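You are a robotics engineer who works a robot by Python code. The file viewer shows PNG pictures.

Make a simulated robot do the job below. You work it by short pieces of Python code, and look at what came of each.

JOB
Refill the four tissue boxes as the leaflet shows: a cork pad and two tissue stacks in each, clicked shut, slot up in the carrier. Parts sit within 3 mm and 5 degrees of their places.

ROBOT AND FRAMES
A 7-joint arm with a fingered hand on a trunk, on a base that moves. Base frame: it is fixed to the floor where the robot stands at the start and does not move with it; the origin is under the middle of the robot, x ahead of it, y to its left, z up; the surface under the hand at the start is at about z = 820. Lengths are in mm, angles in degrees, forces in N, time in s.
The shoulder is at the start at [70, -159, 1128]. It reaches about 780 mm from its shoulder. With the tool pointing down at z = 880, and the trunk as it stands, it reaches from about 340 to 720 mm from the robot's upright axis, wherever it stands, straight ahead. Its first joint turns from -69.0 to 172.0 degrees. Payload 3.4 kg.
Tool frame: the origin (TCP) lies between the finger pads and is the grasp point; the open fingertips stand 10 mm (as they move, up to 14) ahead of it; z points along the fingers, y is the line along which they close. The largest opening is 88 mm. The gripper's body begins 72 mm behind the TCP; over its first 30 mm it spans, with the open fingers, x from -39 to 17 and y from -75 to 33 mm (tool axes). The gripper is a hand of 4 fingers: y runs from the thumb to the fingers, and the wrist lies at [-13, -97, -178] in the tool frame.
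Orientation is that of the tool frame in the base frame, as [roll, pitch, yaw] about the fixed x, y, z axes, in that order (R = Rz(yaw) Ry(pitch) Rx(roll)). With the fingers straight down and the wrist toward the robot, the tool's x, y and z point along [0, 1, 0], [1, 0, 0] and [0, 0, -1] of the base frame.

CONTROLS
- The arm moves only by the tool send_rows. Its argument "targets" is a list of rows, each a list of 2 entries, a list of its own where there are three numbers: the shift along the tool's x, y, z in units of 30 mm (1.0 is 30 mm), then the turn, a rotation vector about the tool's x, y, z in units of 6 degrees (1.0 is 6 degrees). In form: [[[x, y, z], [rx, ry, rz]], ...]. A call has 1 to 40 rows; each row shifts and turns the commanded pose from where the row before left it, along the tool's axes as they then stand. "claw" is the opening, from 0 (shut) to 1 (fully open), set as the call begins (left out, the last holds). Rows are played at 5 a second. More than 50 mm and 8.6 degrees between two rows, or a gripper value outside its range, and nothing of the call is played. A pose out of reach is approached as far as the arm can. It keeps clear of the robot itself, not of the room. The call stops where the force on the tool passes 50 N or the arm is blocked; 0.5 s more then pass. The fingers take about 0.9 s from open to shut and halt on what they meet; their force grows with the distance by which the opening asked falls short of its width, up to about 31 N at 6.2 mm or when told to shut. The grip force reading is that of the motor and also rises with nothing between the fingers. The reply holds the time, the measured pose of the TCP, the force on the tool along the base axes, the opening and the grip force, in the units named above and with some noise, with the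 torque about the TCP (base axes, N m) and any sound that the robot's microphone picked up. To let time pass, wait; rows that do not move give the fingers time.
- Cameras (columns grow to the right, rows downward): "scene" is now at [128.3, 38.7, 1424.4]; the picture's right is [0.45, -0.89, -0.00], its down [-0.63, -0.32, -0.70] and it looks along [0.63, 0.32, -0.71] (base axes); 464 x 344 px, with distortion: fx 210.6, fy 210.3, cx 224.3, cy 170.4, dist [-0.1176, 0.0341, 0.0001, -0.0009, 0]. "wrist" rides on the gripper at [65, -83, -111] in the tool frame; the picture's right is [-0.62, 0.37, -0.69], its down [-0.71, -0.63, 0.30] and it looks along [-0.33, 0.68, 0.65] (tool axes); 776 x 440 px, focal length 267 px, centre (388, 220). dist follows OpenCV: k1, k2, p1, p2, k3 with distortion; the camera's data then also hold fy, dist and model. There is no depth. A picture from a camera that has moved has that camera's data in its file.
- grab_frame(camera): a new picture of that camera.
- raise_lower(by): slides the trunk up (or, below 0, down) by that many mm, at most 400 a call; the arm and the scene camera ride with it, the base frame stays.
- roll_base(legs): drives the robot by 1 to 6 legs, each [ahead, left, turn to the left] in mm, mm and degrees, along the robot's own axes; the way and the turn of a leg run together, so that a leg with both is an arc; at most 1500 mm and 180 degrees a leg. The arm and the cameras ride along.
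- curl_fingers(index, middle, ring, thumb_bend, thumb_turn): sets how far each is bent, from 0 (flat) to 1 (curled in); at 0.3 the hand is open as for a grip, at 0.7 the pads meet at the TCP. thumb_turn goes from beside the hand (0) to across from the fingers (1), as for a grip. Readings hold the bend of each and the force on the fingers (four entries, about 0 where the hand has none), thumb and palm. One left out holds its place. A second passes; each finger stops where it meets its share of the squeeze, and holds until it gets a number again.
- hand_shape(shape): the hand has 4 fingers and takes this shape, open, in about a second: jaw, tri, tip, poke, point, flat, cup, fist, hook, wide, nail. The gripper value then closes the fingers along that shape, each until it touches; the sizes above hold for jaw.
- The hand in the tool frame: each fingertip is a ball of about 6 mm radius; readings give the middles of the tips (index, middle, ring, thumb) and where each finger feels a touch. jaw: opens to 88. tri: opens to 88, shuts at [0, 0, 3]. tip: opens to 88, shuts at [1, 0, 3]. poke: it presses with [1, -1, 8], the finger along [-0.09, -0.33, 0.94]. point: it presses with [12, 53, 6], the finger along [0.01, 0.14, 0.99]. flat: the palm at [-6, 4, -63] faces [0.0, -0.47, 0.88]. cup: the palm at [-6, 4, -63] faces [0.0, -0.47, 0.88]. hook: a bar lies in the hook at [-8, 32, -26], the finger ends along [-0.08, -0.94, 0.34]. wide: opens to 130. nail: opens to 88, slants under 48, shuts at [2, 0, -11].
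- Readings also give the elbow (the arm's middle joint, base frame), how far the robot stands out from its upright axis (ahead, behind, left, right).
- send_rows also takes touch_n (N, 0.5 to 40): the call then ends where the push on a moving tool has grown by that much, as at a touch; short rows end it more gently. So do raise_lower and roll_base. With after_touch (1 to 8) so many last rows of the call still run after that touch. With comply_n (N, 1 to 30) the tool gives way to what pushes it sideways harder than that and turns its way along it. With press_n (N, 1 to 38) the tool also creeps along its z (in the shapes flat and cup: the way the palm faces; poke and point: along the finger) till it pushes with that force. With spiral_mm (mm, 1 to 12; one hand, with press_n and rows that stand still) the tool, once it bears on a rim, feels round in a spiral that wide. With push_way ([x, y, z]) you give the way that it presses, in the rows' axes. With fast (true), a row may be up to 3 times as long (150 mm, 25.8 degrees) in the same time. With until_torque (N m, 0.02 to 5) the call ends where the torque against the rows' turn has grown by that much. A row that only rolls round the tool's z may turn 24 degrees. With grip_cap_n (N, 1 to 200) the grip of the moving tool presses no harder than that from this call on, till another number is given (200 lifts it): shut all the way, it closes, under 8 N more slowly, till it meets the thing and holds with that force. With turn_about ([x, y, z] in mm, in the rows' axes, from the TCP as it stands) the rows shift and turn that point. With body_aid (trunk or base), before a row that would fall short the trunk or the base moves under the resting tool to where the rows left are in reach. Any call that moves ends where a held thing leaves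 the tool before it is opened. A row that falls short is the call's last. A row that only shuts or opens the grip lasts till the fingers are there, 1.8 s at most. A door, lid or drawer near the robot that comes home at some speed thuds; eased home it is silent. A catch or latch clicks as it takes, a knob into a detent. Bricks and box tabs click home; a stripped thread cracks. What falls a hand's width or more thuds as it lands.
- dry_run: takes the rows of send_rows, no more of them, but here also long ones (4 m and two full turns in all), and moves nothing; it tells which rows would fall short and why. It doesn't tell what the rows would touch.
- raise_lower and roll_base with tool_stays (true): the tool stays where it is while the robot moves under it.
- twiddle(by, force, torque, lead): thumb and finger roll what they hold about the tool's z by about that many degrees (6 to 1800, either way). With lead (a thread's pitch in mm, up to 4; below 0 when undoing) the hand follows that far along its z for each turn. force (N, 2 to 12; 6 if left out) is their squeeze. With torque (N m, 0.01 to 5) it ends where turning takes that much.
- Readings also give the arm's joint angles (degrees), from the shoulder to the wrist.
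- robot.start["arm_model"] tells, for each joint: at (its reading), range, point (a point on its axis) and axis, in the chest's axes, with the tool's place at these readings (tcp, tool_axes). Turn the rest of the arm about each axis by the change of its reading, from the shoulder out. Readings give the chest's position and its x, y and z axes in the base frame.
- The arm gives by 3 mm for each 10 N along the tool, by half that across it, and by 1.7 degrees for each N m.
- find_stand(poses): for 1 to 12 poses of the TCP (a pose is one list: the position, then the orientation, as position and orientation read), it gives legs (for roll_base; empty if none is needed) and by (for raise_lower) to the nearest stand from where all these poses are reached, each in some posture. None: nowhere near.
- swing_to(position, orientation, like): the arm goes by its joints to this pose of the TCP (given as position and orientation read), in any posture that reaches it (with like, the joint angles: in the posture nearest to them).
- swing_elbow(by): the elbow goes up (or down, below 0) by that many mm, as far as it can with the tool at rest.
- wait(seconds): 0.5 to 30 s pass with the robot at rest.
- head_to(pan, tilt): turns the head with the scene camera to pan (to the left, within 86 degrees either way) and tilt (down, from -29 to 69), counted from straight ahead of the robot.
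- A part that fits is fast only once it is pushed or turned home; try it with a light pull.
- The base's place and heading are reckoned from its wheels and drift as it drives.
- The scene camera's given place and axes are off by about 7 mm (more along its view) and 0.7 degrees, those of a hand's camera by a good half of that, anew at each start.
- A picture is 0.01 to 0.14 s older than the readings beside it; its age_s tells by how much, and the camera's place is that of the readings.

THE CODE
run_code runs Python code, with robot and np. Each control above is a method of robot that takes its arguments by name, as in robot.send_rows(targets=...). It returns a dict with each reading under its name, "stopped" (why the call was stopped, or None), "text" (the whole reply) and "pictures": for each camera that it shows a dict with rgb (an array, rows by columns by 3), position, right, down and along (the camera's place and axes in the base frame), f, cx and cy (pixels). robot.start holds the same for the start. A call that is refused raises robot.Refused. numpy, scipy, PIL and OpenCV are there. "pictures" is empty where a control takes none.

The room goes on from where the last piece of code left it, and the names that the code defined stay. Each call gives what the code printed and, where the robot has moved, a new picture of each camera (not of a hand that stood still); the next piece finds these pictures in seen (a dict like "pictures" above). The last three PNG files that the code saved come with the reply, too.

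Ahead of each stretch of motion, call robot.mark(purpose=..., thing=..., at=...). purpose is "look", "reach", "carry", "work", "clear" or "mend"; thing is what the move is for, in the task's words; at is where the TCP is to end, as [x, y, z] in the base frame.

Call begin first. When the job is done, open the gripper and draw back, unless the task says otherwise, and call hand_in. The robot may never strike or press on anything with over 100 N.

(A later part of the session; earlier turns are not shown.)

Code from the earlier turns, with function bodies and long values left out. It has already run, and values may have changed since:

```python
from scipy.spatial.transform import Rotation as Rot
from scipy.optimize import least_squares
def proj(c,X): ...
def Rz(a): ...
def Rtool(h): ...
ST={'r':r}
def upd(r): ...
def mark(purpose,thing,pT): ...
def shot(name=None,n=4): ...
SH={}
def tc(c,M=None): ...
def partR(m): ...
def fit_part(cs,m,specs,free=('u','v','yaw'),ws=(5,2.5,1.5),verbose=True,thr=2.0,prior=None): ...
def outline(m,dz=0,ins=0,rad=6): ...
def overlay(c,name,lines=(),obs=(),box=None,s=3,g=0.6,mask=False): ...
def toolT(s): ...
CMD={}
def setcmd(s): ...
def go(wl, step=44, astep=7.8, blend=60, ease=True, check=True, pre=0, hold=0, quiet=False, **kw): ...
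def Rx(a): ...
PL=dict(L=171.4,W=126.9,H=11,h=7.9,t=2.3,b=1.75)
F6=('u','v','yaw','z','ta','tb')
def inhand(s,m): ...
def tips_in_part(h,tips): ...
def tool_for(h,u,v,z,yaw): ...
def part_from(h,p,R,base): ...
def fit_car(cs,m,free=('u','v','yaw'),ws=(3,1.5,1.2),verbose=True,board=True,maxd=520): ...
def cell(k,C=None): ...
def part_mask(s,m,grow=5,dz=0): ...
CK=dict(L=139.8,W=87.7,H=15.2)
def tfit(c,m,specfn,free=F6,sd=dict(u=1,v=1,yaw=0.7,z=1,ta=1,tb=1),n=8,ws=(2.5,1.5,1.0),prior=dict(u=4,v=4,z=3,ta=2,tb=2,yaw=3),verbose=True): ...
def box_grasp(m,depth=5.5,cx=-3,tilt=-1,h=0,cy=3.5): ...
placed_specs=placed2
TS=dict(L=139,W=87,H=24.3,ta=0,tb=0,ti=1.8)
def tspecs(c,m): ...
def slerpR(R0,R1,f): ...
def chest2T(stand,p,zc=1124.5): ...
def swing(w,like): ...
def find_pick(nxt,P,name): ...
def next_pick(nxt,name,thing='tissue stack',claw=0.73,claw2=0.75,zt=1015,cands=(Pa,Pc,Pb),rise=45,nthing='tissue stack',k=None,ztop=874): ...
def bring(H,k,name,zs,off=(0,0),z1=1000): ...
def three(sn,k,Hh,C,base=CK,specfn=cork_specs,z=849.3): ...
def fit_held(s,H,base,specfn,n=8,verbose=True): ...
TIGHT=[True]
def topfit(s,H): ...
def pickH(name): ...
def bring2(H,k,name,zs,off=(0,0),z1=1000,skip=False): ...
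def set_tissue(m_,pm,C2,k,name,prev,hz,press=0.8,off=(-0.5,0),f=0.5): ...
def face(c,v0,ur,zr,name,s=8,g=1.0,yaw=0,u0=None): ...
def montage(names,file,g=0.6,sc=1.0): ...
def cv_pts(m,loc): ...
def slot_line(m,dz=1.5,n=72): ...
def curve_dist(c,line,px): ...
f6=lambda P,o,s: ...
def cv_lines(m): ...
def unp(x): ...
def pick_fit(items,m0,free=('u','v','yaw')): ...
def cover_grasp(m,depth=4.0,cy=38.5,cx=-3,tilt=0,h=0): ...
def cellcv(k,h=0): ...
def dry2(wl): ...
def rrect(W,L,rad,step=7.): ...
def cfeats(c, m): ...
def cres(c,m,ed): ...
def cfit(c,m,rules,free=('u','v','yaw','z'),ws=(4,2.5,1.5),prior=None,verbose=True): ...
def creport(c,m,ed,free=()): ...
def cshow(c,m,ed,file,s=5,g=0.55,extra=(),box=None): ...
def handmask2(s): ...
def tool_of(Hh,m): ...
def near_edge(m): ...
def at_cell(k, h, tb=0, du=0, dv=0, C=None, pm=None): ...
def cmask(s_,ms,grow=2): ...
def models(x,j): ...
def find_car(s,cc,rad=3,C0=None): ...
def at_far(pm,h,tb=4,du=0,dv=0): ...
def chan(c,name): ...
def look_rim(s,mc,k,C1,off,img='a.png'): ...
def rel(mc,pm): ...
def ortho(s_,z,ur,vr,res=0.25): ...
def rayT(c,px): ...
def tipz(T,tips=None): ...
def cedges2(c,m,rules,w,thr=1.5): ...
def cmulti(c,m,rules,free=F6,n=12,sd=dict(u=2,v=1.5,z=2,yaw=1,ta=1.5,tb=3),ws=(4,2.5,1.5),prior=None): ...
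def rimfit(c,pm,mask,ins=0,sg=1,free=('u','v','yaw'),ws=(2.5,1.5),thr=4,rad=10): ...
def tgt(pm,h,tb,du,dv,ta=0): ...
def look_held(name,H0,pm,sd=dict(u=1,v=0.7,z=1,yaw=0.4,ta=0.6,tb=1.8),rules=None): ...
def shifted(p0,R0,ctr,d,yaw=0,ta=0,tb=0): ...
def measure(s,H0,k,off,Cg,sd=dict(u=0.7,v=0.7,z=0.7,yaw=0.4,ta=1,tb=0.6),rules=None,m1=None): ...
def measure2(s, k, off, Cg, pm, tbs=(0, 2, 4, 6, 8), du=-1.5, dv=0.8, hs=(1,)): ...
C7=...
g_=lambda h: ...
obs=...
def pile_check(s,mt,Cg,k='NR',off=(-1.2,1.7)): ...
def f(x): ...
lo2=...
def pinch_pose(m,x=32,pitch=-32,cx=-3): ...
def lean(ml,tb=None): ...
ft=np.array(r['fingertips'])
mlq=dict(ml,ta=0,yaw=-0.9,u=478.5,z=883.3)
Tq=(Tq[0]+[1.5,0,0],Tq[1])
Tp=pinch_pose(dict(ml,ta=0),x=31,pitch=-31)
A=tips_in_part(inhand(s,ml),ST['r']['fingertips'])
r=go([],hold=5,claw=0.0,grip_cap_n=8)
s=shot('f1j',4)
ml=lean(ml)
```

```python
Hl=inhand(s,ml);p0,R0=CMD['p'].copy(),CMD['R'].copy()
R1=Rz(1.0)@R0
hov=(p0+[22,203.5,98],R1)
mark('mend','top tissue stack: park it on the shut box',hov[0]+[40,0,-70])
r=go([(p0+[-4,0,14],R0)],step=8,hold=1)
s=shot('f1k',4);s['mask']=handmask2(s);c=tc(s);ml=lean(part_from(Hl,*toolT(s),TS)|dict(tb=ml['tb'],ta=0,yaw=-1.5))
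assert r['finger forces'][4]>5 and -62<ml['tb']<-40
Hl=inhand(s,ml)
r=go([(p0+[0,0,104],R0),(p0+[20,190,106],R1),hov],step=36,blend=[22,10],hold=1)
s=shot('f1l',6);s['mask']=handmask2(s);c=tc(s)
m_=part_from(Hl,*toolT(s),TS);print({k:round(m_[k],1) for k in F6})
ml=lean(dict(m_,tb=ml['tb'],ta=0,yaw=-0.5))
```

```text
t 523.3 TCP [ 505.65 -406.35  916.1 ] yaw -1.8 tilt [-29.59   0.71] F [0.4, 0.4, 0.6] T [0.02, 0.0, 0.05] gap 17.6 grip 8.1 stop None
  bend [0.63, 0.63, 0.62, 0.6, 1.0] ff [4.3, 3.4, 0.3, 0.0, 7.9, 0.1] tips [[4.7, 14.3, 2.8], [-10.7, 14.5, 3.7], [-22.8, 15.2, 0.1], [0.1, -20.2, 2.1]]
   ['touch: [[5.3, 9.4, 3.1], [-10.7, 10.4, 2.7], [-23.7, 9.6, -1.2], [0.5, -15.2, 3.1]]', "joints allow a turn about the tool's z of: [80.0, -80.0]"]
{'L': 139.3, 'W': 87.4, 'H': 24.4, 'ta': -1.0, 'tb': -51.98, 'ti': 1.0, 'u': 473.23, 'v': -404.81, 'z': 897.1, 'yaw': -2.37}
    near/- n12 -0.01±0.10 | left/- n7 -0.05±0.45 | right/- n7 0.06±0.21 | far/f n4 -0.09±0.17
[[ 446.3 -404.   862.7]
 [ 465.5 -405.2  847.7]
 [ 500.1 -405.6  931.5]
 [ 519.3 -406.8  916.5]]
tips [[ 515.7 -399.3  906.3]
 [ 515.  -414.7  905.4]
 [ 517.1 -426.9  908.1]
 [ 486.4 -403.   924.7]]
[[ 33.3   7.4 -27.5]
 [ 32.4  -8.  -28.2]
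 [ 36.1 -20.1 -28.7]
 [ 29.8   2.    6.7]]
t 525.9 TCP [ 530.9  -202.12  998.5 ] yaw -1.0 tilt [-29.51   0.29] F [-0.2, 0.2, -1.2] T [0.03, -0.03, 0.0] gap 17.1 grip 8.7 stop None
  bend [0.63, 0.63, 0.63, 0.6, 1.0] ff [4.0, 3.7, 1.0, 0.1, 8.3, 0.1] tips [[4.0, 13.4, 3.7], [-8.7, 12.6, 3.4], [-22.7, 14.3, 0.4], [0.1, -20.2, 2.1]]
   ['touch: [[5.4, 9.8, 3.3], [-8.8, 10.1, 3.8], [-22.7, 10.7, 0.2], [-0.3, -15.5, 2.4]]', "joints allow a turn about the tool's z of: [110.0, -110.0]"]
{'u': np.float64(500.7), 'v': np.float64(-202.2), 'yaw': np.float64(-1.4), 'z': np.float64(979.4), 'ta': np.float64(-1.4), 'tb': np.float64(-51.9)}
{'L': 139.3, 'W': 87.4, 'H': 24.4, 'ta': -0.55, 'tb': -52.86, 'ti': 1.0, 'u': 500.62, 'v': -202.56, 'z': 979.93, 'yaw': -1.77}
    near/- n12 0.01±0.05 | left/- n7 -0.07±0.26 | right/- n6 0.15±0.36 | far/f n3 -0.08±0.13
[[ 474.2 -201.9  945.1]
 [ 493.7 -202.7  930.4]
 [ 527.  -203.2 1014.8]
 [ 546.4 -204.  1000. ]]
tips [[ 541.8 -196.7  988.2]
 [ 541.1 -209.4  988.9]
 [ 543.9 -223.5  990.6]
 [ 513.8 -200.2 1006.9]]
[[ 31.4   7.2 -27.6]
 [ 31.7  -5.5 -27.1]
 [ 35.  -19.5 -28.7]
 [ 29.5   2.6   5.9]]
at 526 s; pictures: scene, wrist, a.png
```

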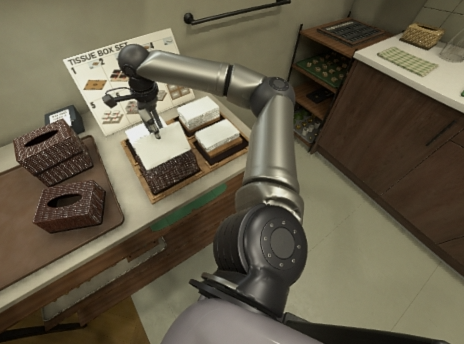

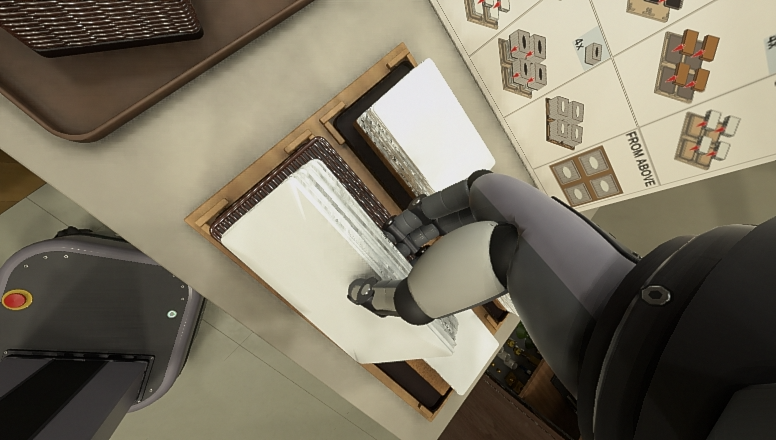

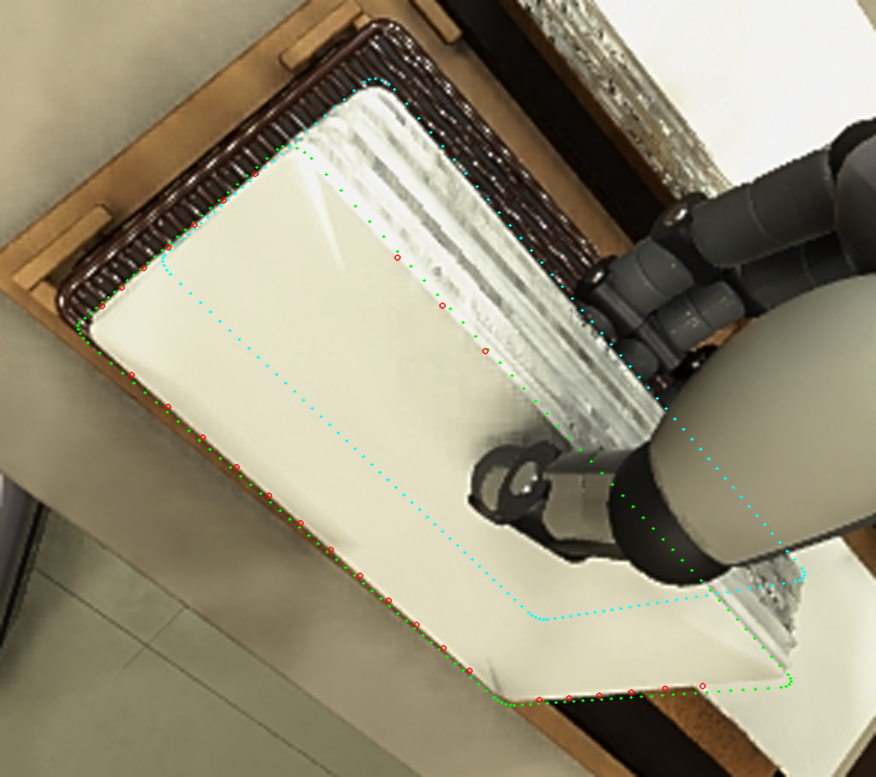

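```python
setcmd(s);p0,R0=CMD['p'].copy(),CMD['R'].copy();R1=Rz(1.0)@R0
foot=cv_pts(ml,[[-43.7,0,-24.4]])[0];F_=np.array([489.,-202.8,909.8])
r=go([(p0+F_-foot+[0,-1,0],R1)],step=9,hold=2)
assert r['finger forces'][4]>4 and abs(r['wrist_force'][2])<5
p1=CMD['p'].copy();bt=R1@np.array([-2,24,3.3])
def B(r_,th):
    t=np.radians(th);b=F_+np.array([r_*np.cos(t)+4.5*np.sin(t),0,r_*np.sin(t)-4.5*np.cos(t)]);q=b-bt;q[1]=p1[1];return (q,R1)
print(p1,B(75.5,45.5)[0])
r=go([B(87,46),B(88,36),B(89,26),B(90.5,17),B(96,13.5),B(103,13.5)],step=7,blend=3,pre=2,hold=2,claw=0.29)
s=shot('f1m',6);s['mask']=handmask2(s);c=tc(s)
```

```text
t 527.1 TCP [ 527.49 -202.82  977.8 ] yaw 0.2 tilt [-29.51  -0.33] F [-0.2, -0.4, -0.5] T [0.0, -0.02, -0.03] gap 17.6 grip 8.2 stop None
  bend [0.63, 0.64, 0.63, 0.6, 1.0] ff [3.9, 4.4, 0.5, 0.0, 8.6, 0.0] tips [[4.3, 12.6, 3.1], [-9.7, 13.3, 3.1], [-23.8, 15.0, 0.5], [0.1, -20.2, 2.1]]
   ['mean force: [-0.2, 0.13, -0.38]', 'touch: [[4.4, 9.3, 3.3], [-9.6, 9.0, 1.6], [-22.3, 10.3, -0.6], [0.1, -15.0, 3.3]]', "joints allow a turn about the tool's z of: [120.0, -110.0]"]
[ 527.54 -201.66  977.76] [ 526.27 -201.66  975.71]
t 531.2 TCP [ 572.43 -201.77  946.7 ] yaw 0.1 tilt [-29.6   -0.05] F [-0.4, 0.1, 0.8] T [0.01, -0.02, -0.02] gap 37.0 grip 0.1 stop None
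  bend [0.53, 0.53, 0.53, 0.52, 1.0] ff [0.0, 0.0, 0.0, 0.0, 0.0, 0.1] tips [[5.3, 24.1, 4.3], [-10.4, 24.1, 2.7], [-22.8, 25.4, 1.2], [-0.4, -25.9, 2.2]]
   ['mean force: [0.44, -0.11, 0.21]', "joints allow a turn about the tool's z of: [100.0, -90.0]"]
at 531 s; pictures: scene, wrist
```

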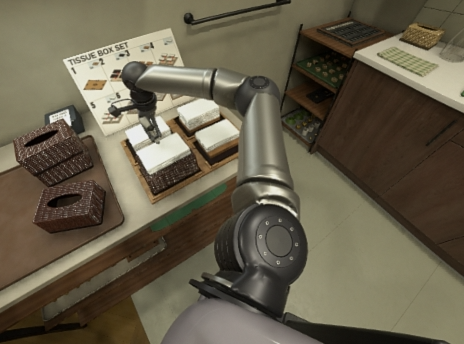

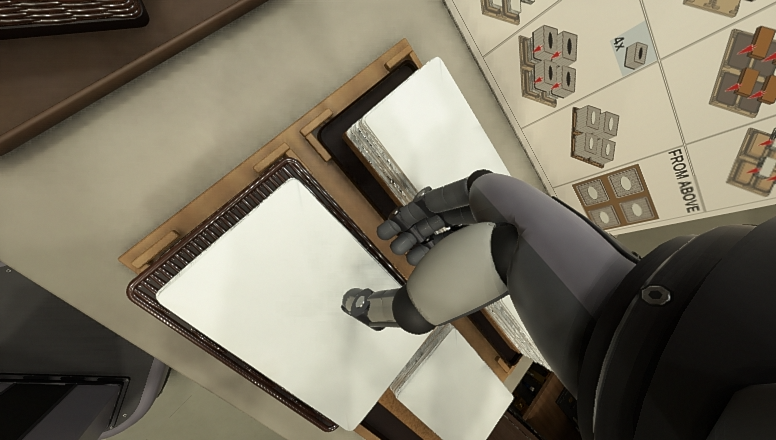

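```python
c=tc(s);park,ob=tfit(c,dict(TS,u=533,v=-203,z=934.5,yaw=-0.5),tspecs,free=('u','v','yaw','z'),n=10,sd=dict(u=3,v=3,yaw=2,z=1),ws=(5,2.5,1.2))
overlay(c,'b.png',[outline(park,rad=4)],ob,s=3,g=1.2)
p0,R0=CMD['p'].copy(),CMD['R'].copy()
lo0=dict(lo2,z=875.5);g_=lambda h:box_grasp(lo0,depth=4.5,cy=1.0,h=h,tilt=-1,cx=-3)
mark('mend','lower tissue stack in the near-right box, pushed back 24 mm',g_(0)[0])
r=go([(p0+[0,-4,36],R0),(np.r_[g_(0)[0][:2]+[0,25],980],g_(0)[1]),g_(45)],step=40,blend=[22,35],claw=0.8,hold=1)
s=shot('f2a',6);s['mask']=handmask2(s);c=tc(s);setcmd(s)
C8=fit_car(dict(c,mask=c['mask']|part_mask(s,dict(lo0,H=40),3)),dict(C7,u=604.6,v=-308.3,z=837.3),free=('u','v','z','yaw'),ws=(3,2,1.2,1.0),board=False)[0];u,v,y=cell('NR',C8);print(u,v,y)
lo3,obl=tfit(c,dict(lo0,z=C8['z']+38.2),tspecs,free=('u','v','yaw','z'),n=8,ws=(3,1.5,1.2),prior=dict(u=4,v=4,z=1,yaw=3))
p2,obs2=tfit(dict(c,mask=c['mask']|part_mask(s,dict(lo3,H=40),2)),dict(PL,u=u-1.2,v=v+1.7,z=C8['z']+5.7,yaw=y,ta=0,tb=0),placed_specs,free=('u','v','yaw'),n=4,sd=dict(u=1,v=1,yaw=0.3))
ck,obk=fit_part(c,dict(CK,u=u+1,v=v+1,z=p2['z']-7.9+15.2,yaw=y),[('near',14.7,0,'-','L',-62,62),('left',0.3,0.2,'-','L',-41,-20)],free=('u','v','yaw'),ws=(7,3,1.5))
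overlay(c,'a.png',[outline(lo3,rad=4),outline(lo3,24.4,rad=4),outline(ck,15.2,rad=1),outline(ck,0,rad=1),outline(p2,rad=10)],obk+obl+[(c,a,b) for _,a,b in obs2],s=4,g=0.9,box=(90,110,460,440))
```

```text
{'L': 139.3, 'W': 87.4, 'H': 24.4, 'ta': 0, 'tb': 0, 'ti': 1.0, 'u': 529.32, 'v': -204.36, 'z': 934.16, 'yaw': 0.31}
    far/- n5 -0.74±0.52 | near/- n13 0.04±0.16 | left/- n7 -0.18±0.27 | right/- n5 0.19±0.30
   inliers 25
t 533.6 TCP [ 547.61 -407.79  917.7 ] yaw -1.4 tilt [0.9  0.08] F [0.0, 0.6, 0.0] T [0.04, -0.02, -0.03] gap 100.3 grip 0.1 stop None
  bend [0.23, 0.25, 0.24, 0.0, 1.0] ff [0.1, 0.1, 0.1, 0.1, 0.0, 0.0] tips [[5.2, 57.4, -1.2], [-9.3, 58.8, -1.4], [-23.0, 58.8, -4.3], [-0.3, -58.5, -3.3]]
   ["joints allow a turn about the tool's z of: [170.0, -160.0]"]
{'u': 604.98, 'v': -308.37, 'z': 837.16, 'yaw': -0.56} n 46 mad 0.18
    {'ui': (5, 0.43), 'uo': (5, 0.16), 'vi': (15, 0.05), 'vo': (21, 0.01)}
523.6397026357405 -412.84825146154526 -0.5610862351696415
{'L': 139.3, 'W': 87.4, 'H': 24.4, 'ta': 0, 'tb': 0, 'ti': 1.0, 'u': 548.19, 'v': -411.54, 'z': 875.34, 'yaw': -1.63}
    far/- n12 0.00±0.03 | near/- n8 0.36±0.25 | near/f n7 -1.12±0.35 | left/- n7 0.04±0.22 | right/- n1 0.22±0.00
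   inliers 26
{'L': 171.4, 'W': 126.9, 'H': 11, 'h': 7.9, 't': 2.3, 'b': 1.75, 'Hv': 9.2, 'u': 521.94, 'v': -411.11, 'z': 842.86, 'yaw': -0.6, 'ta': 0, 'tb': 0}
    near/- n9 -0.02±0.03 | right/- n1 0.16±0.00 | right/+ n1 0.07±0.00 | left/+ n7 -0.02±0.03 | right/+ n1 0.07±0.00 | near/+ n7 0.01±0.02
   inliers 26
{'L': 139.8, 'W': 87.7, 'H': 15.2, 'ta': 0, 'tb': 0, 'u': 531.65, 'v': -412.44, 'z': 850.16, 'yaw': -2.6}
    near/- n12 -0.02±1.11 | left/- n2 -0.26±0.46
at 534 s; pictures: scene, wrist, b.png, a.png
```

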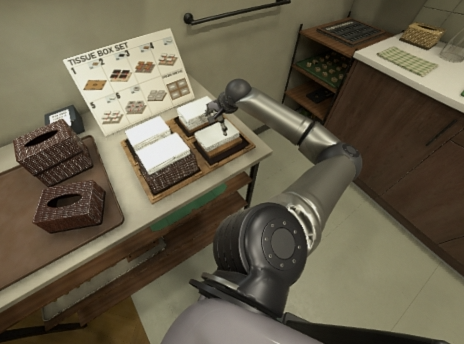

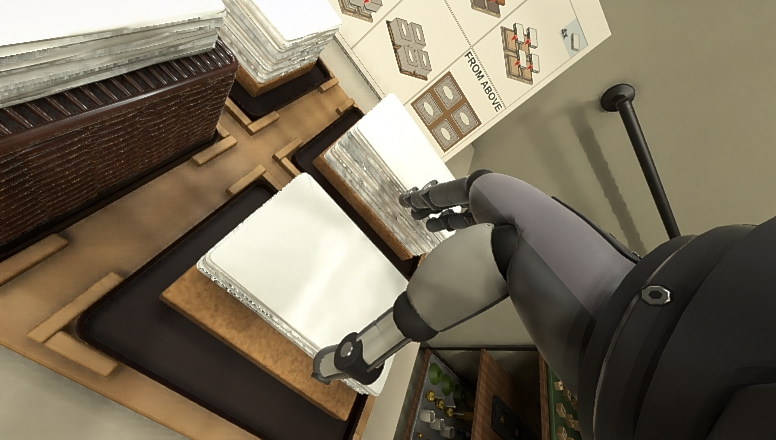

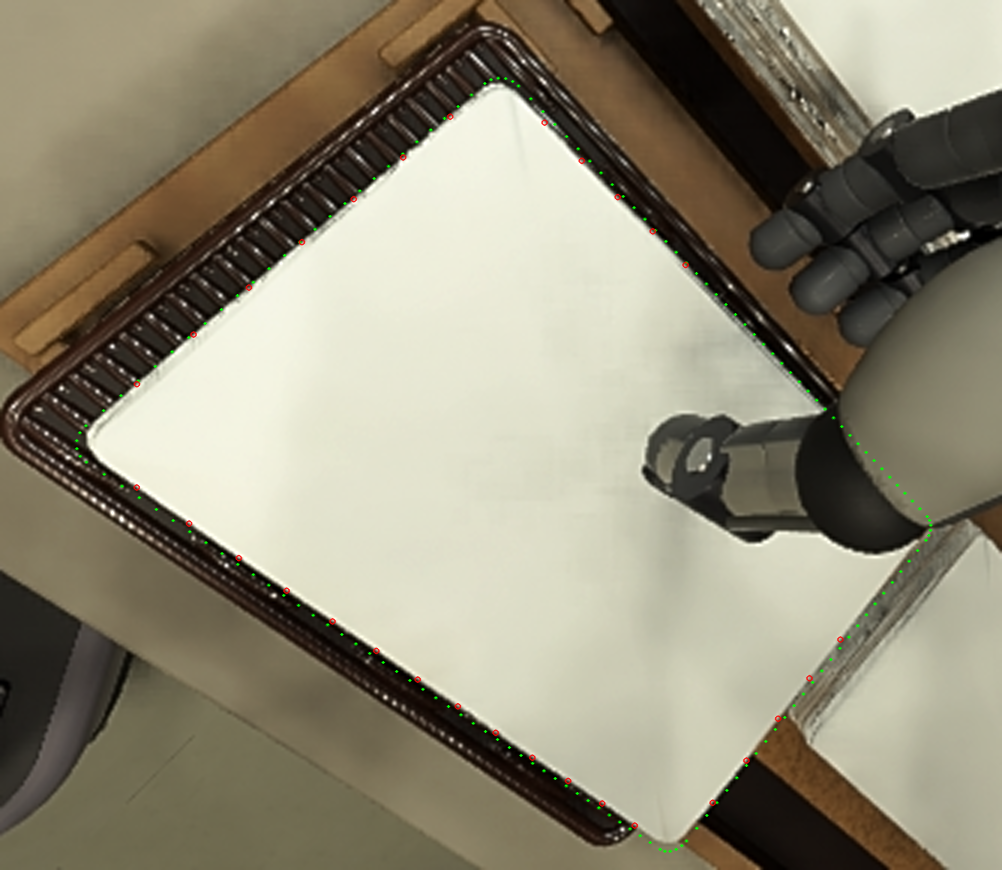

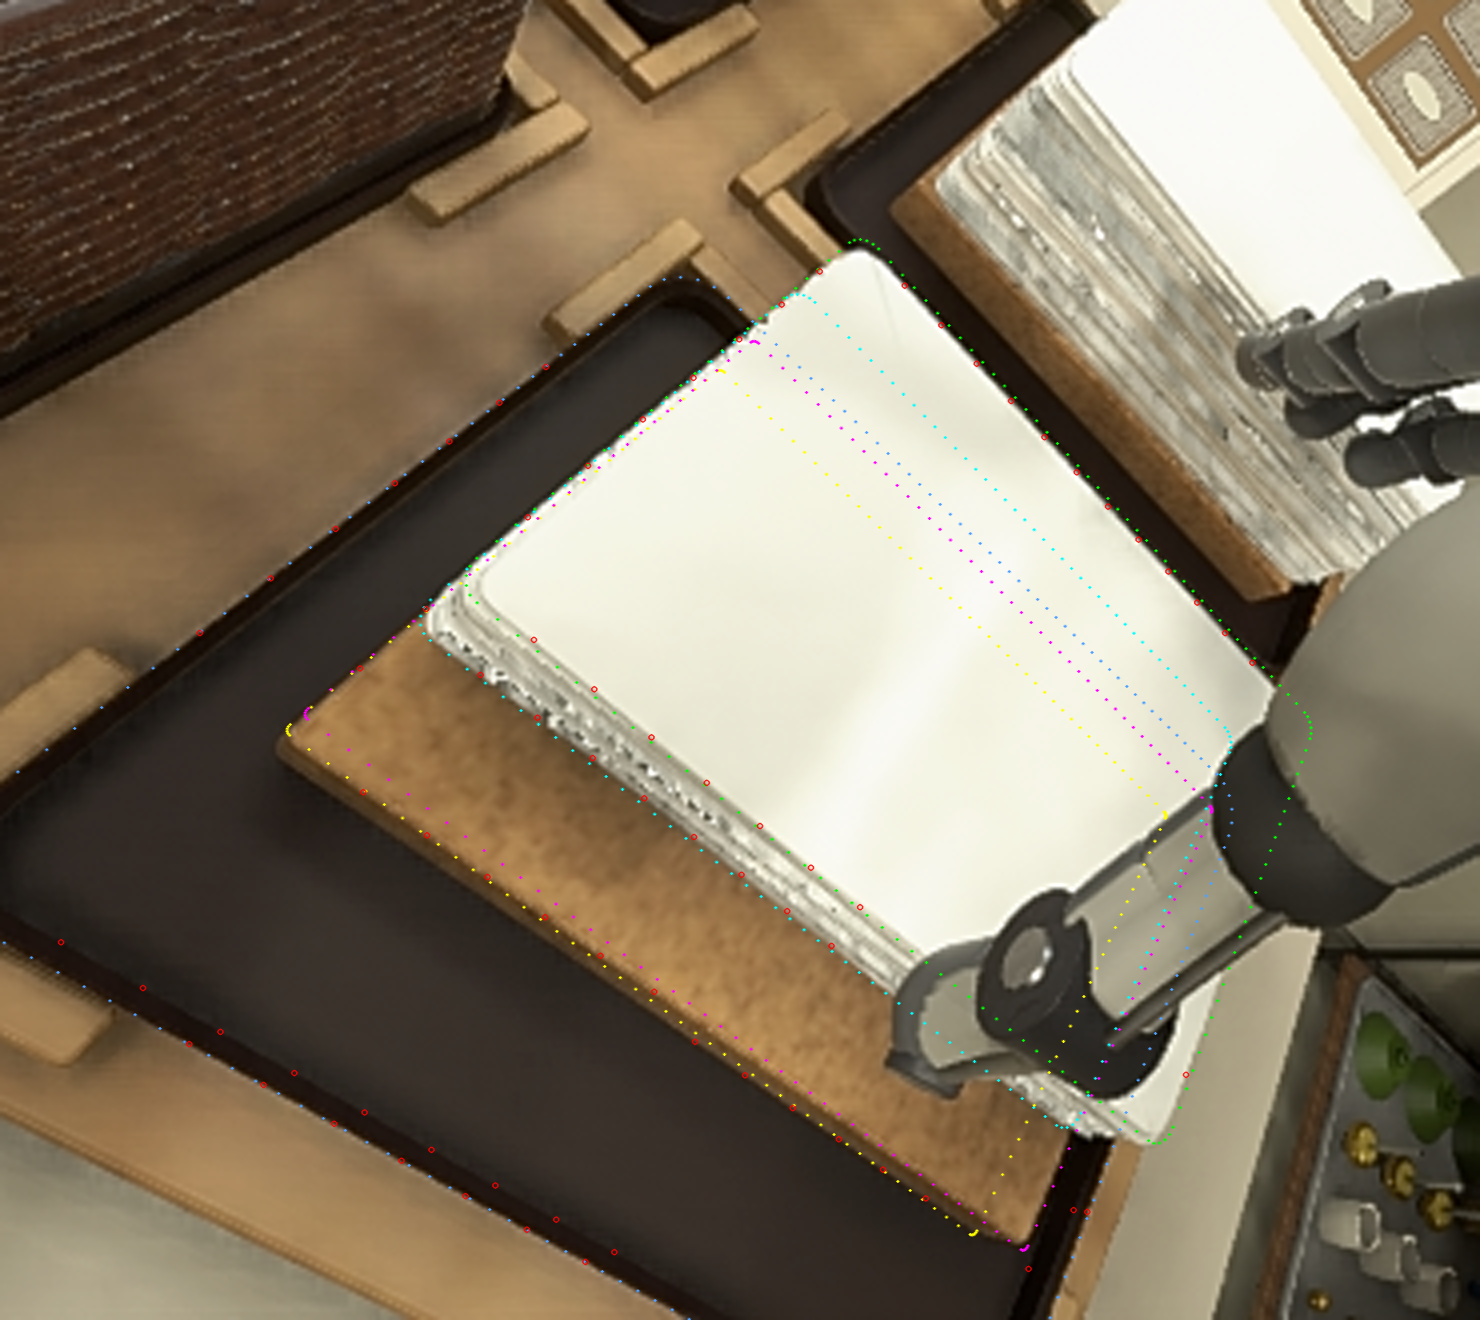

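```python
ck,obk=fit_part(c,dict(ck,u=529,yaw=-0.6),[('near',14.7,0,'-','L',-62,10),('near',0.8,0,'-','L',10,62),('left',0.3,0.2,'-','L',-41,-22),('right',0.3,0.2,'-','L',-41,-15)],free=('u','v','yaw'),ws=(2,1.5))
overlay(c,'a.png',[outline(ck,15.2,rad=1),outline(ck,0,rad=1)],obk,s=6,g=0.6,box=(140,240,380,440))
cb=tc(SH['f1b']);cor=np.array([(272,413),(627,636),(495,189)],float)/1.5-0.17
loc=np.array([[-43.2,69.2,0],[-43.2,-69.2,0],[43.2,69.2,0]])
so=least_squares(lambda x:np.r_[(proj(cb,cv_pts(dict(TS,**dict(zip(F6,x))),loc))-cor).ravel(),x[4]*0.3],[512,-411,0,900,0,-10]);mb=dict(TS,**dict(zip(F6,map(float,so.x))))
mb,obb=fit_part(cb,mb,[('near',0.8,0.2,'-','B',-60,60),('left',1.2,0.3,'-','B',-36,36),('right',1.0,0.3,'-','B',-36,36),('far',0.8,0.3,'-','B',-62,62)],free=F6,ws=(4,2.5,1.5))
print(cv_pts(mb,[[-43.7,0,0],[-43.7,0,-24.4],[43.7,0,0],[43.7,0,-24.4]]).round(1))
p,R=toolT(SH['f1b']);print((np.array(SH['f1b']['r']['fingertips'])@R.T+p).round(1))
for n in ('t7b','t8b','t6b','t5b','t3b'):
    r_=SH[n]['r'];print(n,r_['fingertips'],r_['finger forces'],r_['bend'])
```

```text
{'L': 139.8, 'W': 87.7, 'H': 15.2, 'ta': 0, 'tb': 0, 'u': 529.76, 'v': -410.8, 'z': 850.16, 'yaw': 0.11}
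    near/- n7 0.37±0.87 | near/- n5 0.05±1.59 | left/- n2 0.23±0.21 | right/- n2 -0.30±0.03
{'L': 139.3, 'W': 87.4, 'H': 24.4, 'ta': -2.77, 'tb': -16.03, 'ti': 1.0, 'u': 500.72, 'v': -406.37, 'yaw': 2.15, 'z': 907.4}
    near/- n8 -0.00±0.75 | left/- n7 0.10±0.19 | right/- n2 0.15±0.32 | far/- n4 -0.05±0.12
[[ 458.8 -408.2  895.3]
 [ 465.5 -409.1  871.9]
 [ 542.7 -404.5  919.5]
 [ 549.5 -405.4  896. ]]
[[ 570.3 -404.2  895.3]
 [ 570.8 -418.   894.9]
 [ 570.5 -432.5  898.5]
 [ 461.3 -404.   896. ]]
t7b [[4.8, 54.3, 0.4], [-9.9, 54.6, 0.4], [-22.7, 54.8, -3.5], [0.3, -55.4, -2.4]] [0.0, 0.0, 0.0, 0.1, 0.0, 0.1] [0.28, 0.27, 0.26, 0.11, 0.97]
t8b [[4.7, 54.8, 0.0], [-9.4, 55.2, 0.9], [-23.3, 54.1, -2.8], [0.2, -54.3, -2.4]] [0.1, 1.4, 0.0, 0.0, 0.1, 0.1] [0.26, 0.27, 0.26, 0.1, 0.97]
t6b [[5.4, 55.5, -0.2], [-9.0, 55.6, 0.8], [-23.3, 54.6, -2.5], [-0.1, -54.4, -1.6]] [0.1, 0.0, 0.1, 0.0, 0.0, 0.0] [0.26, 0.27, 0.26, 0.38, 0.97]
t5b [[4.4, 53.8, -0.9], [-8.8, 55.2, 0.8], [-22.6, 54.1, -2.3], [0.2, -54.9, -1.3]] [0.0, 0.1, 0.0, 0.0, 0.1, 0.0] [0.27, 0.27, 0.26, 0.17, 0.97]
t3b [[5.6, 54.6, -1.7], [-9.0, 55.0, 0.0], [-24.1, 54.8, -3.2], [-0.4, -54.2, -2.6]] [0.0, 0.0, 0.0, 0.0, 0.0, 0.0] [0.28, 0.27, 0.26, 0.12, 0.97]
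at 534 s; pictures: a.png
```

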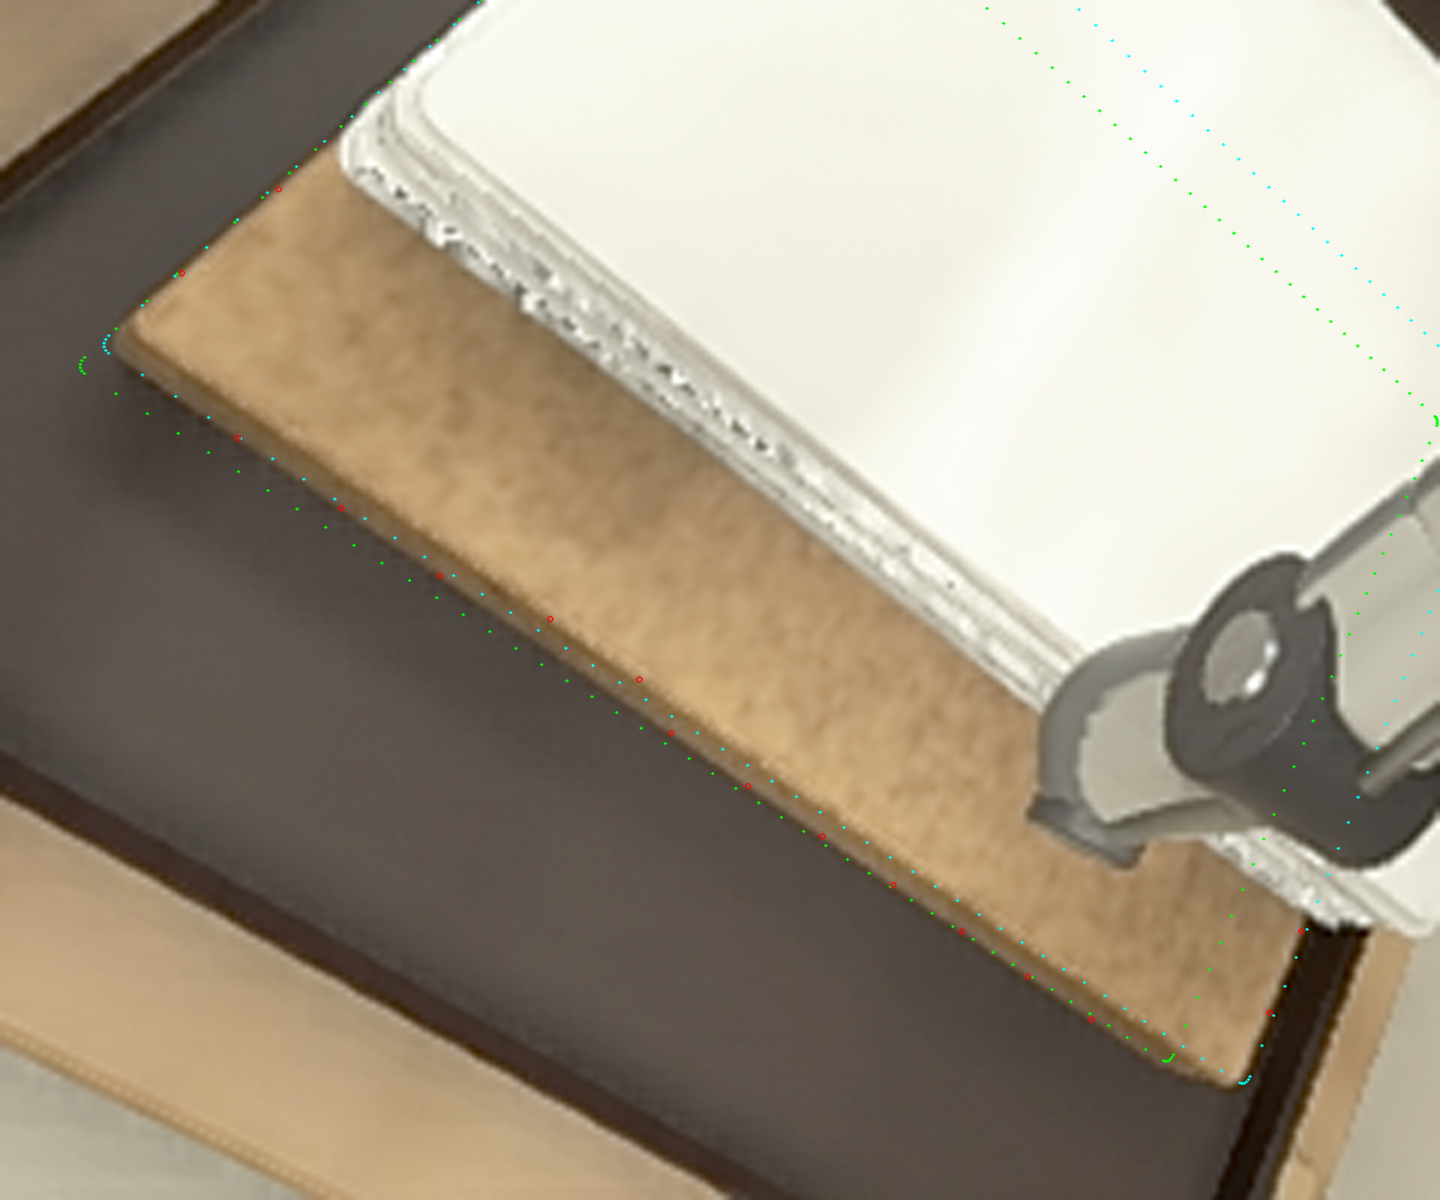

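```python
def pick2(m,name,thing,specfn,depth=4.5,claw=0.735,purpose='mend',pre=2,first=()):
    G0=box_grasp(m,depth=depth,cy=1.0,h=0,tilt=-1,cx=-3);G1=box_grasp(m,depth=depth,cy=1.0,h=14,tilt=-1,cx=-3)
    r=go(list(first)+[G1,G0],step=16,blend=5,pre=pre,hold=1,claw=claw)
    s=shot(name+'b',4);s['mask']=handmask2(s);c=tc(s)
    mm,obs=fit_part(c,m,[x for x in specfn(c,m) if not(x[0]=='near' and x[3]=='-' and specfn is tspecs)],free=('u','v','yaw','z'),ws=(3,2,1.5),prior=dict(z=1));A=tips_in_part(inhand(s,mm),r['fingertips']);print(A.round(1))
    overlay(c,'a.png',[outline(mm,rad=3)],obs,s=3,g=1.1)
    assert max(r['finger forces'])<0.45 and abs(mm['yaw']-m['yaw'])<1.5 and abs(mm['u']-m['u'])<3.5 and A[:2,2].max()<-2
    r=go([],hold=4,claw=0.0,grip_cap_n=8)
    assert r['finger forces'][4]>4
    return mm,s
setcmd(s);lo3=dict(lo3,u=548.0)
mm,sb=pick2(lo3,'f2','lower tissue stack',tspecs)
p0,R0=CMD['p'].copy(),CMD['R'].copy()
r=go([(p0+[0,0,14],R0)],step=10,hold=2)
s=shot('f2c',4);s['mask']=handmask2(s);TIGHT[0]=False
m_,obs,c=fit_held(s,(np.array([-3,0.5,-5.5]),Rx(1)@Rtool(0).T),TS,tspecs)
Hs=inhand(s,m_);print(Hs[0],Rot.from_matrix(Hs[1]@Rtool(0)).as_rotvec(degrees=True))
overlay(c,'a.png',[outline(m_,rad=3),outline(m_,m_['H'],rad=3)],obs,s=3,g=1.1)
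```

```text
t 536.1 TCP [ 547.44 -410.64  870.1 ] yaw -1.4 tilt [ 1.29 -0.23] F [-0.7, -0.3, -0.2] T [-0.05, 0.02, 0.0] gap 92.8 grip 0.0 stop None
  bend [0.28, 0.27, 0.27, 0.38, 0.97] ff [0.2, 0.1, 0.1, 0.0, 0.2, 0.0] tips [[5.1, 50.4, 1.5], [-9.4, 54.1, 2.7], [-22.9, 54.0, -1.7], [1.2, -54.0, -1.5]]
   ["joints allow a turn about the tool's z of: [180.0, -150.0]"]
{'L': 139.3, 'W': 87.4, 'H': 24.4, 'ta': 0, 'tb': 0, 'ti': 1.0, 'u': 544.06, 'v': -410.83, 'z': 875.62, 'yaw': -1.41}
    far/- n4 0.08±0.03 | near/f n8 -0.02±0.61 | left/- n7 0.05±0.27 | right/- n2 -0.09±0.02
[[ 52.4   7.9  -6.1]
 [ 56.1  -6.6  -7.2]
 [ 55.9 -20.   -2.8]
 [-52.    4.   -5.3]]
Traceback (most recent call last):
  File "code292", line 12, in <module>
    mm,sb=pick2(lo3,'f2','lower tissue stack',tspecs)
          ~~~~~^^^^^^^^^^^^^^^^^^^^^^^^^^^^^^^^^^^^^^
  File "code292", line 7, in pick2
    assert max(r['finger forces'])<0.45 and abs(mm['yaw']-m['yaw'])<1.5 and abs(mm['u']-m['u'])<3.5 and A[:2,2].max()<-2
           ^^^^^^^^^^^^^^^^^^^^^^^^^^^^^^^^^^^^^^^^^^^^^^^^^^^^^^^^^^^^^^^^^^^^^^^^^^^^^^^^^^^^^^^^^^^^^^^^^^^^^^^^^^^^^
AssertionError
at 536 s; pictures: scene, wrist, a.png
```

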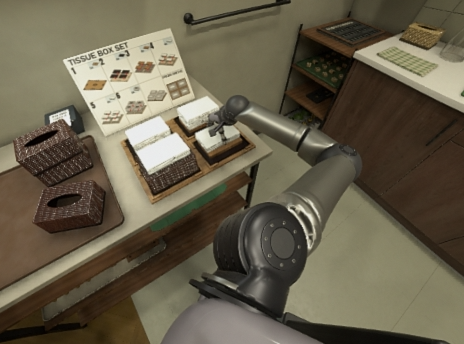

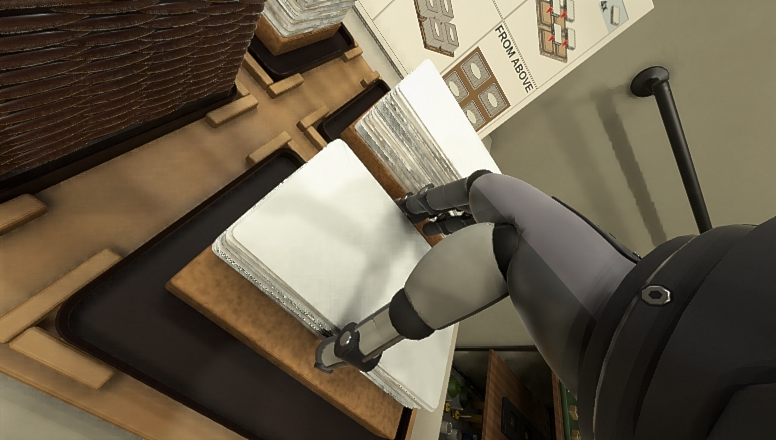

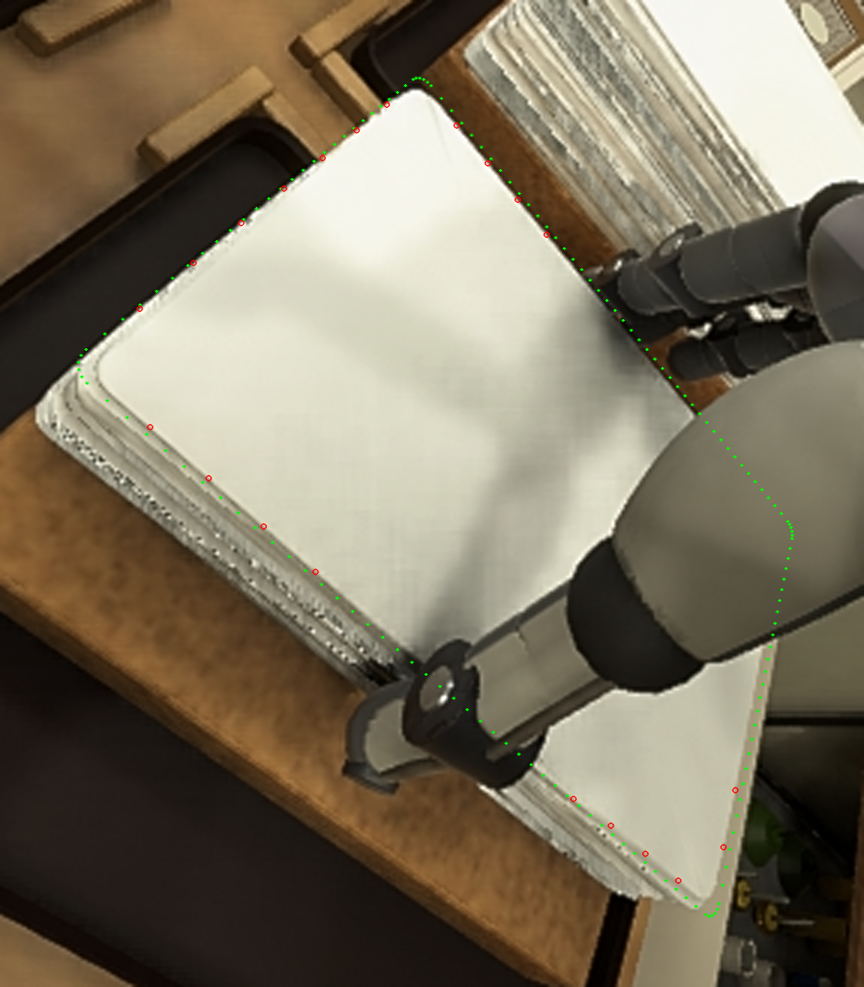

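```python
r=go([],hold=4,claw=0.0,grip_cap_n=8)
assert r['finger forces'][4]>4 and sum(r['finger forces'][:3])>4
p0,R0=CMD['p'].copy(),CMD['R'].copy()
r=go([(p0+[0,0,14],R0)],step=10,hold=2)
s=shot('f2c',4);s['mask']=handmask2(s);TIGHT[0]=False
m_,obs,c=fit_held(s,(np.array([-3,0.5,-5.5]),Rx(1)@Rtool(0).T),TS,tspecs)
Hs=inhand(s,m_);print(Hs[0],Rot.from_matrix(Hs[1]@Rtool(0)).as_rotvec(degrees=True))
overlay(c,'a.png',[outline(m_,rad=3),outline(m_,m_['H'],rad=3)],obs,s=3,g=1.1)
```

```text
t 537.3 TCP [ 546.58 -409.26  870.  ] yaw -1.4 tilt [ 1.   -0.02] F [-0.2, 0.1, 2.7] T [0.02, 0.14, 0.03] gap 85.7 grip 7.9 stop None
  bend [0.31, 0.32, 0.33, 0.18, 0.97] ff [4.8, 2.1, 2.4, 0.1, 10.6, 0.0] tips [[4.8, 49.3, 1.7], [-9.2, 47.8, 2.8], [-22.8, 47.4, 0.2], [0.1, -50.9, 0.5]]
   ['mean force: [-0.06, -0.08, 1.95]', 'touch: [[4.9, 43.8, -3.6], [-9.5, 42.9, 3.0], [-22.6, 43.7, 0.2], [-0.4, -43.9, -5.0]]', "joints allow a turn about the tool's z of: [180.0, -150.0]"]
t 538.7 TCP [ 548.12 -409.69  882.  ] yaw -1.4 tilt [ 1.3  -0.13] F [0.0, -0.2, -0.7] T [-0.04, -0.01, -0.02] gap 87.1 grip 8.4 stop None
  bend [0.31, 0.32, 0.33, 0.33, 0.97] ff [4.0, 2.8, 2.5, 0.0, 9.0, 0.0] tips [[4.8, 49.3, 1.7], [-9.9, 47.3, 2.5], [-22.8, 47.4, 0.2], [0.1, -50.9, 0.5]]
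   ['mean force: [-0.2, 0.37, -0.74]', 'touch: [[4.3, 43.3, -4.0], [-8.2, 42.4, 2.2], [-23.1, 43.4, 0.4], [-0.2, -43.5, -4.2]]', "joints allow a turn about the tool's z of: [170.0, -150.0]"]
{'L': 139.3, 'W': 87.4, 'H': 24.4, 'ta': -2.01, 'tb': -1.52, 'ti': 1.0, 'u': 548.37, 'v': -412.05, 'z': 887.96, 'yaw': -2.37}
    far/- n4 -0.06±0.16 | near/- n8 0.08±0.21 | near/f n9 -0.05±0.60 | left/- n7 -0.04±0.20 | right/- n2 0.05±0.10
[-2.82  0.66 -3.87] [-0.32 -2.    0.93]
at 539 s; pictures: scene, wrist, a.png
```

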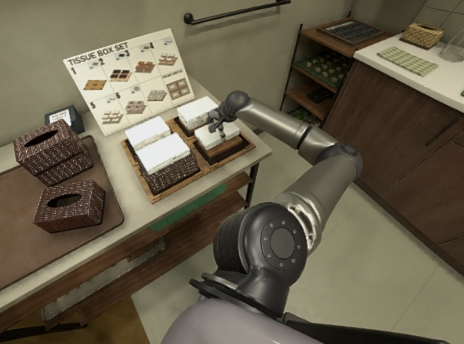

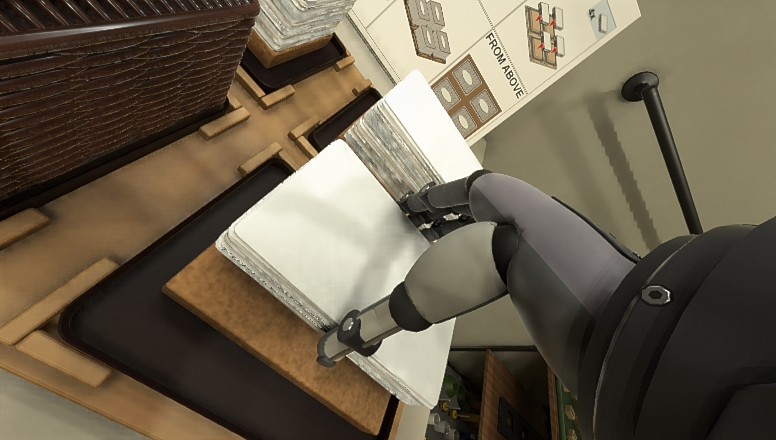

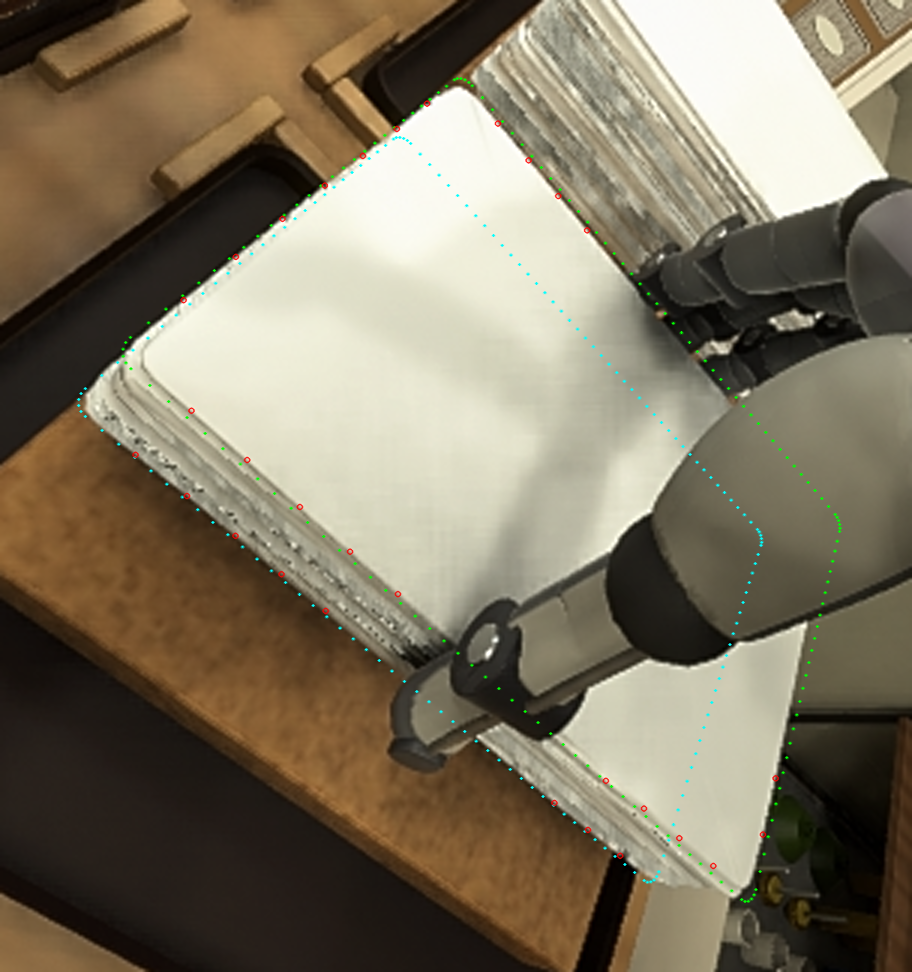

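```python
setcmd(s);p0,R0=CMD['p'].copy(),CMD['R'].copy()
T1=tool_for(Hs,park['u'],park['v'],980,park['yaw']);T2=tool_for(Hs,park['u'],park['v'],964,park['yaw']);T3=tool_for(Hs,park['u'],park['v'],955.5,park['yaw'])
mark('mend','lower tissue stack: park it on the other one',T3[0]+[0,0,2])
r=go([(np.r_[p0[:2],T1[0][2]+4],R0),(T1[0]+[0,0,3],T1[1]),T2],step=34,blend=[25,12])
assert r['finger forces'][4]>4 and abs(r['wrist_force'][2])<3
r=go([T3],step=3,touch_n=2.0,ease=False,hold=1)
s=shot('f2d',4);s['mask']=handmask2(s);c=tc(s)
m_,obs,c=fit_held(s,Hs,TS,tspecs);overlay(c,'a.png',[outline(m_,rad=3),outline(m_,m_['H'],rad=3),outline(park,24.4)],obs,s=3,g=1.1);park2=m_
```

```text
t 541.5 TCP [ 529.22 -201.44  959.5 ] yaw 1.1 tilt [-0.44  2.09] F [0.3, -0.6, -0.2] T [0.02, 0.0, 0.0] gap 87.3 grip 8.2 stop None
  bend [0.32, 0.33, 0.33, 0.28, 0.98] ff [3.6, 2.2, 2.7, 0.0, 8.4, 0.1] tips [[5.8, 47.8, 2.6], [-9.9, 47.2, 3.6], [-22.8, 47.4, 0.2], [-0.4, -52.1, 0.5]]
   ['touch: [[4.9, 42.7, -3.3], [-8.8, 42.0, 3.2], [-22.6, 42.0, -0.2], [0.7, -44.3, -5.5]]', "joints allow a turn about the tool's z of: [120.0, -210.0]"]
t 542.8 TCP [ 528.32 -202.43  954.7 ] yaw 1.2 tilt [-0.34  2.09] F [0.1, -0.5, 0.0] T [-0.03, -0.04, 0.01] gap 85.3 grip 8.3 stop stopped in row 4: the force on the tool changed by as much as was asked; the commanded pose now lies on the row's line, as far along as the tool got
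  bend [0.32, 0.33, 0.34, 0.33, 0.97] ff [3.6, 2.1, 2.7, 0.0, 8.0, 0.0] tips [[5.8, 47.8, 2.6], [-9.9, 47.2, 3.6], [-22.8, 47.4, 0.2], [0.1, -52.0, 1.6]]
   ['touch: [[4.9, 42.7, -3.2], [-9.0, 42.2, 2.9], [-22.8, 43.7, 0.2], [0.0, -45.7, -5.2]]', "joints allow a turn about the tool's z of: [120.0, -210.0]", "stopped in row 4: the force on the tool changed by as much as was asked; the commanded pose now lies on the row's line, as far along as the tool got"]
{'L': 139.3, 'W': 87.4, 'H': 24.4, 'ta': 5.57, 'tb': 7.2, 'ti': 1.0, 'u': 523.36, 'v': -203.58, 'z': 966.62, 'yaw': 2.88}
    far/- n3 0.04±0.56 | near/- n8 -0.10±0.81 | near/f n9 0.07±1.19 | left/- n7 2.79±2.45 | right/- n1 -0.00±0.00
at 543 s; pictures: scene, wrist, a.png
```

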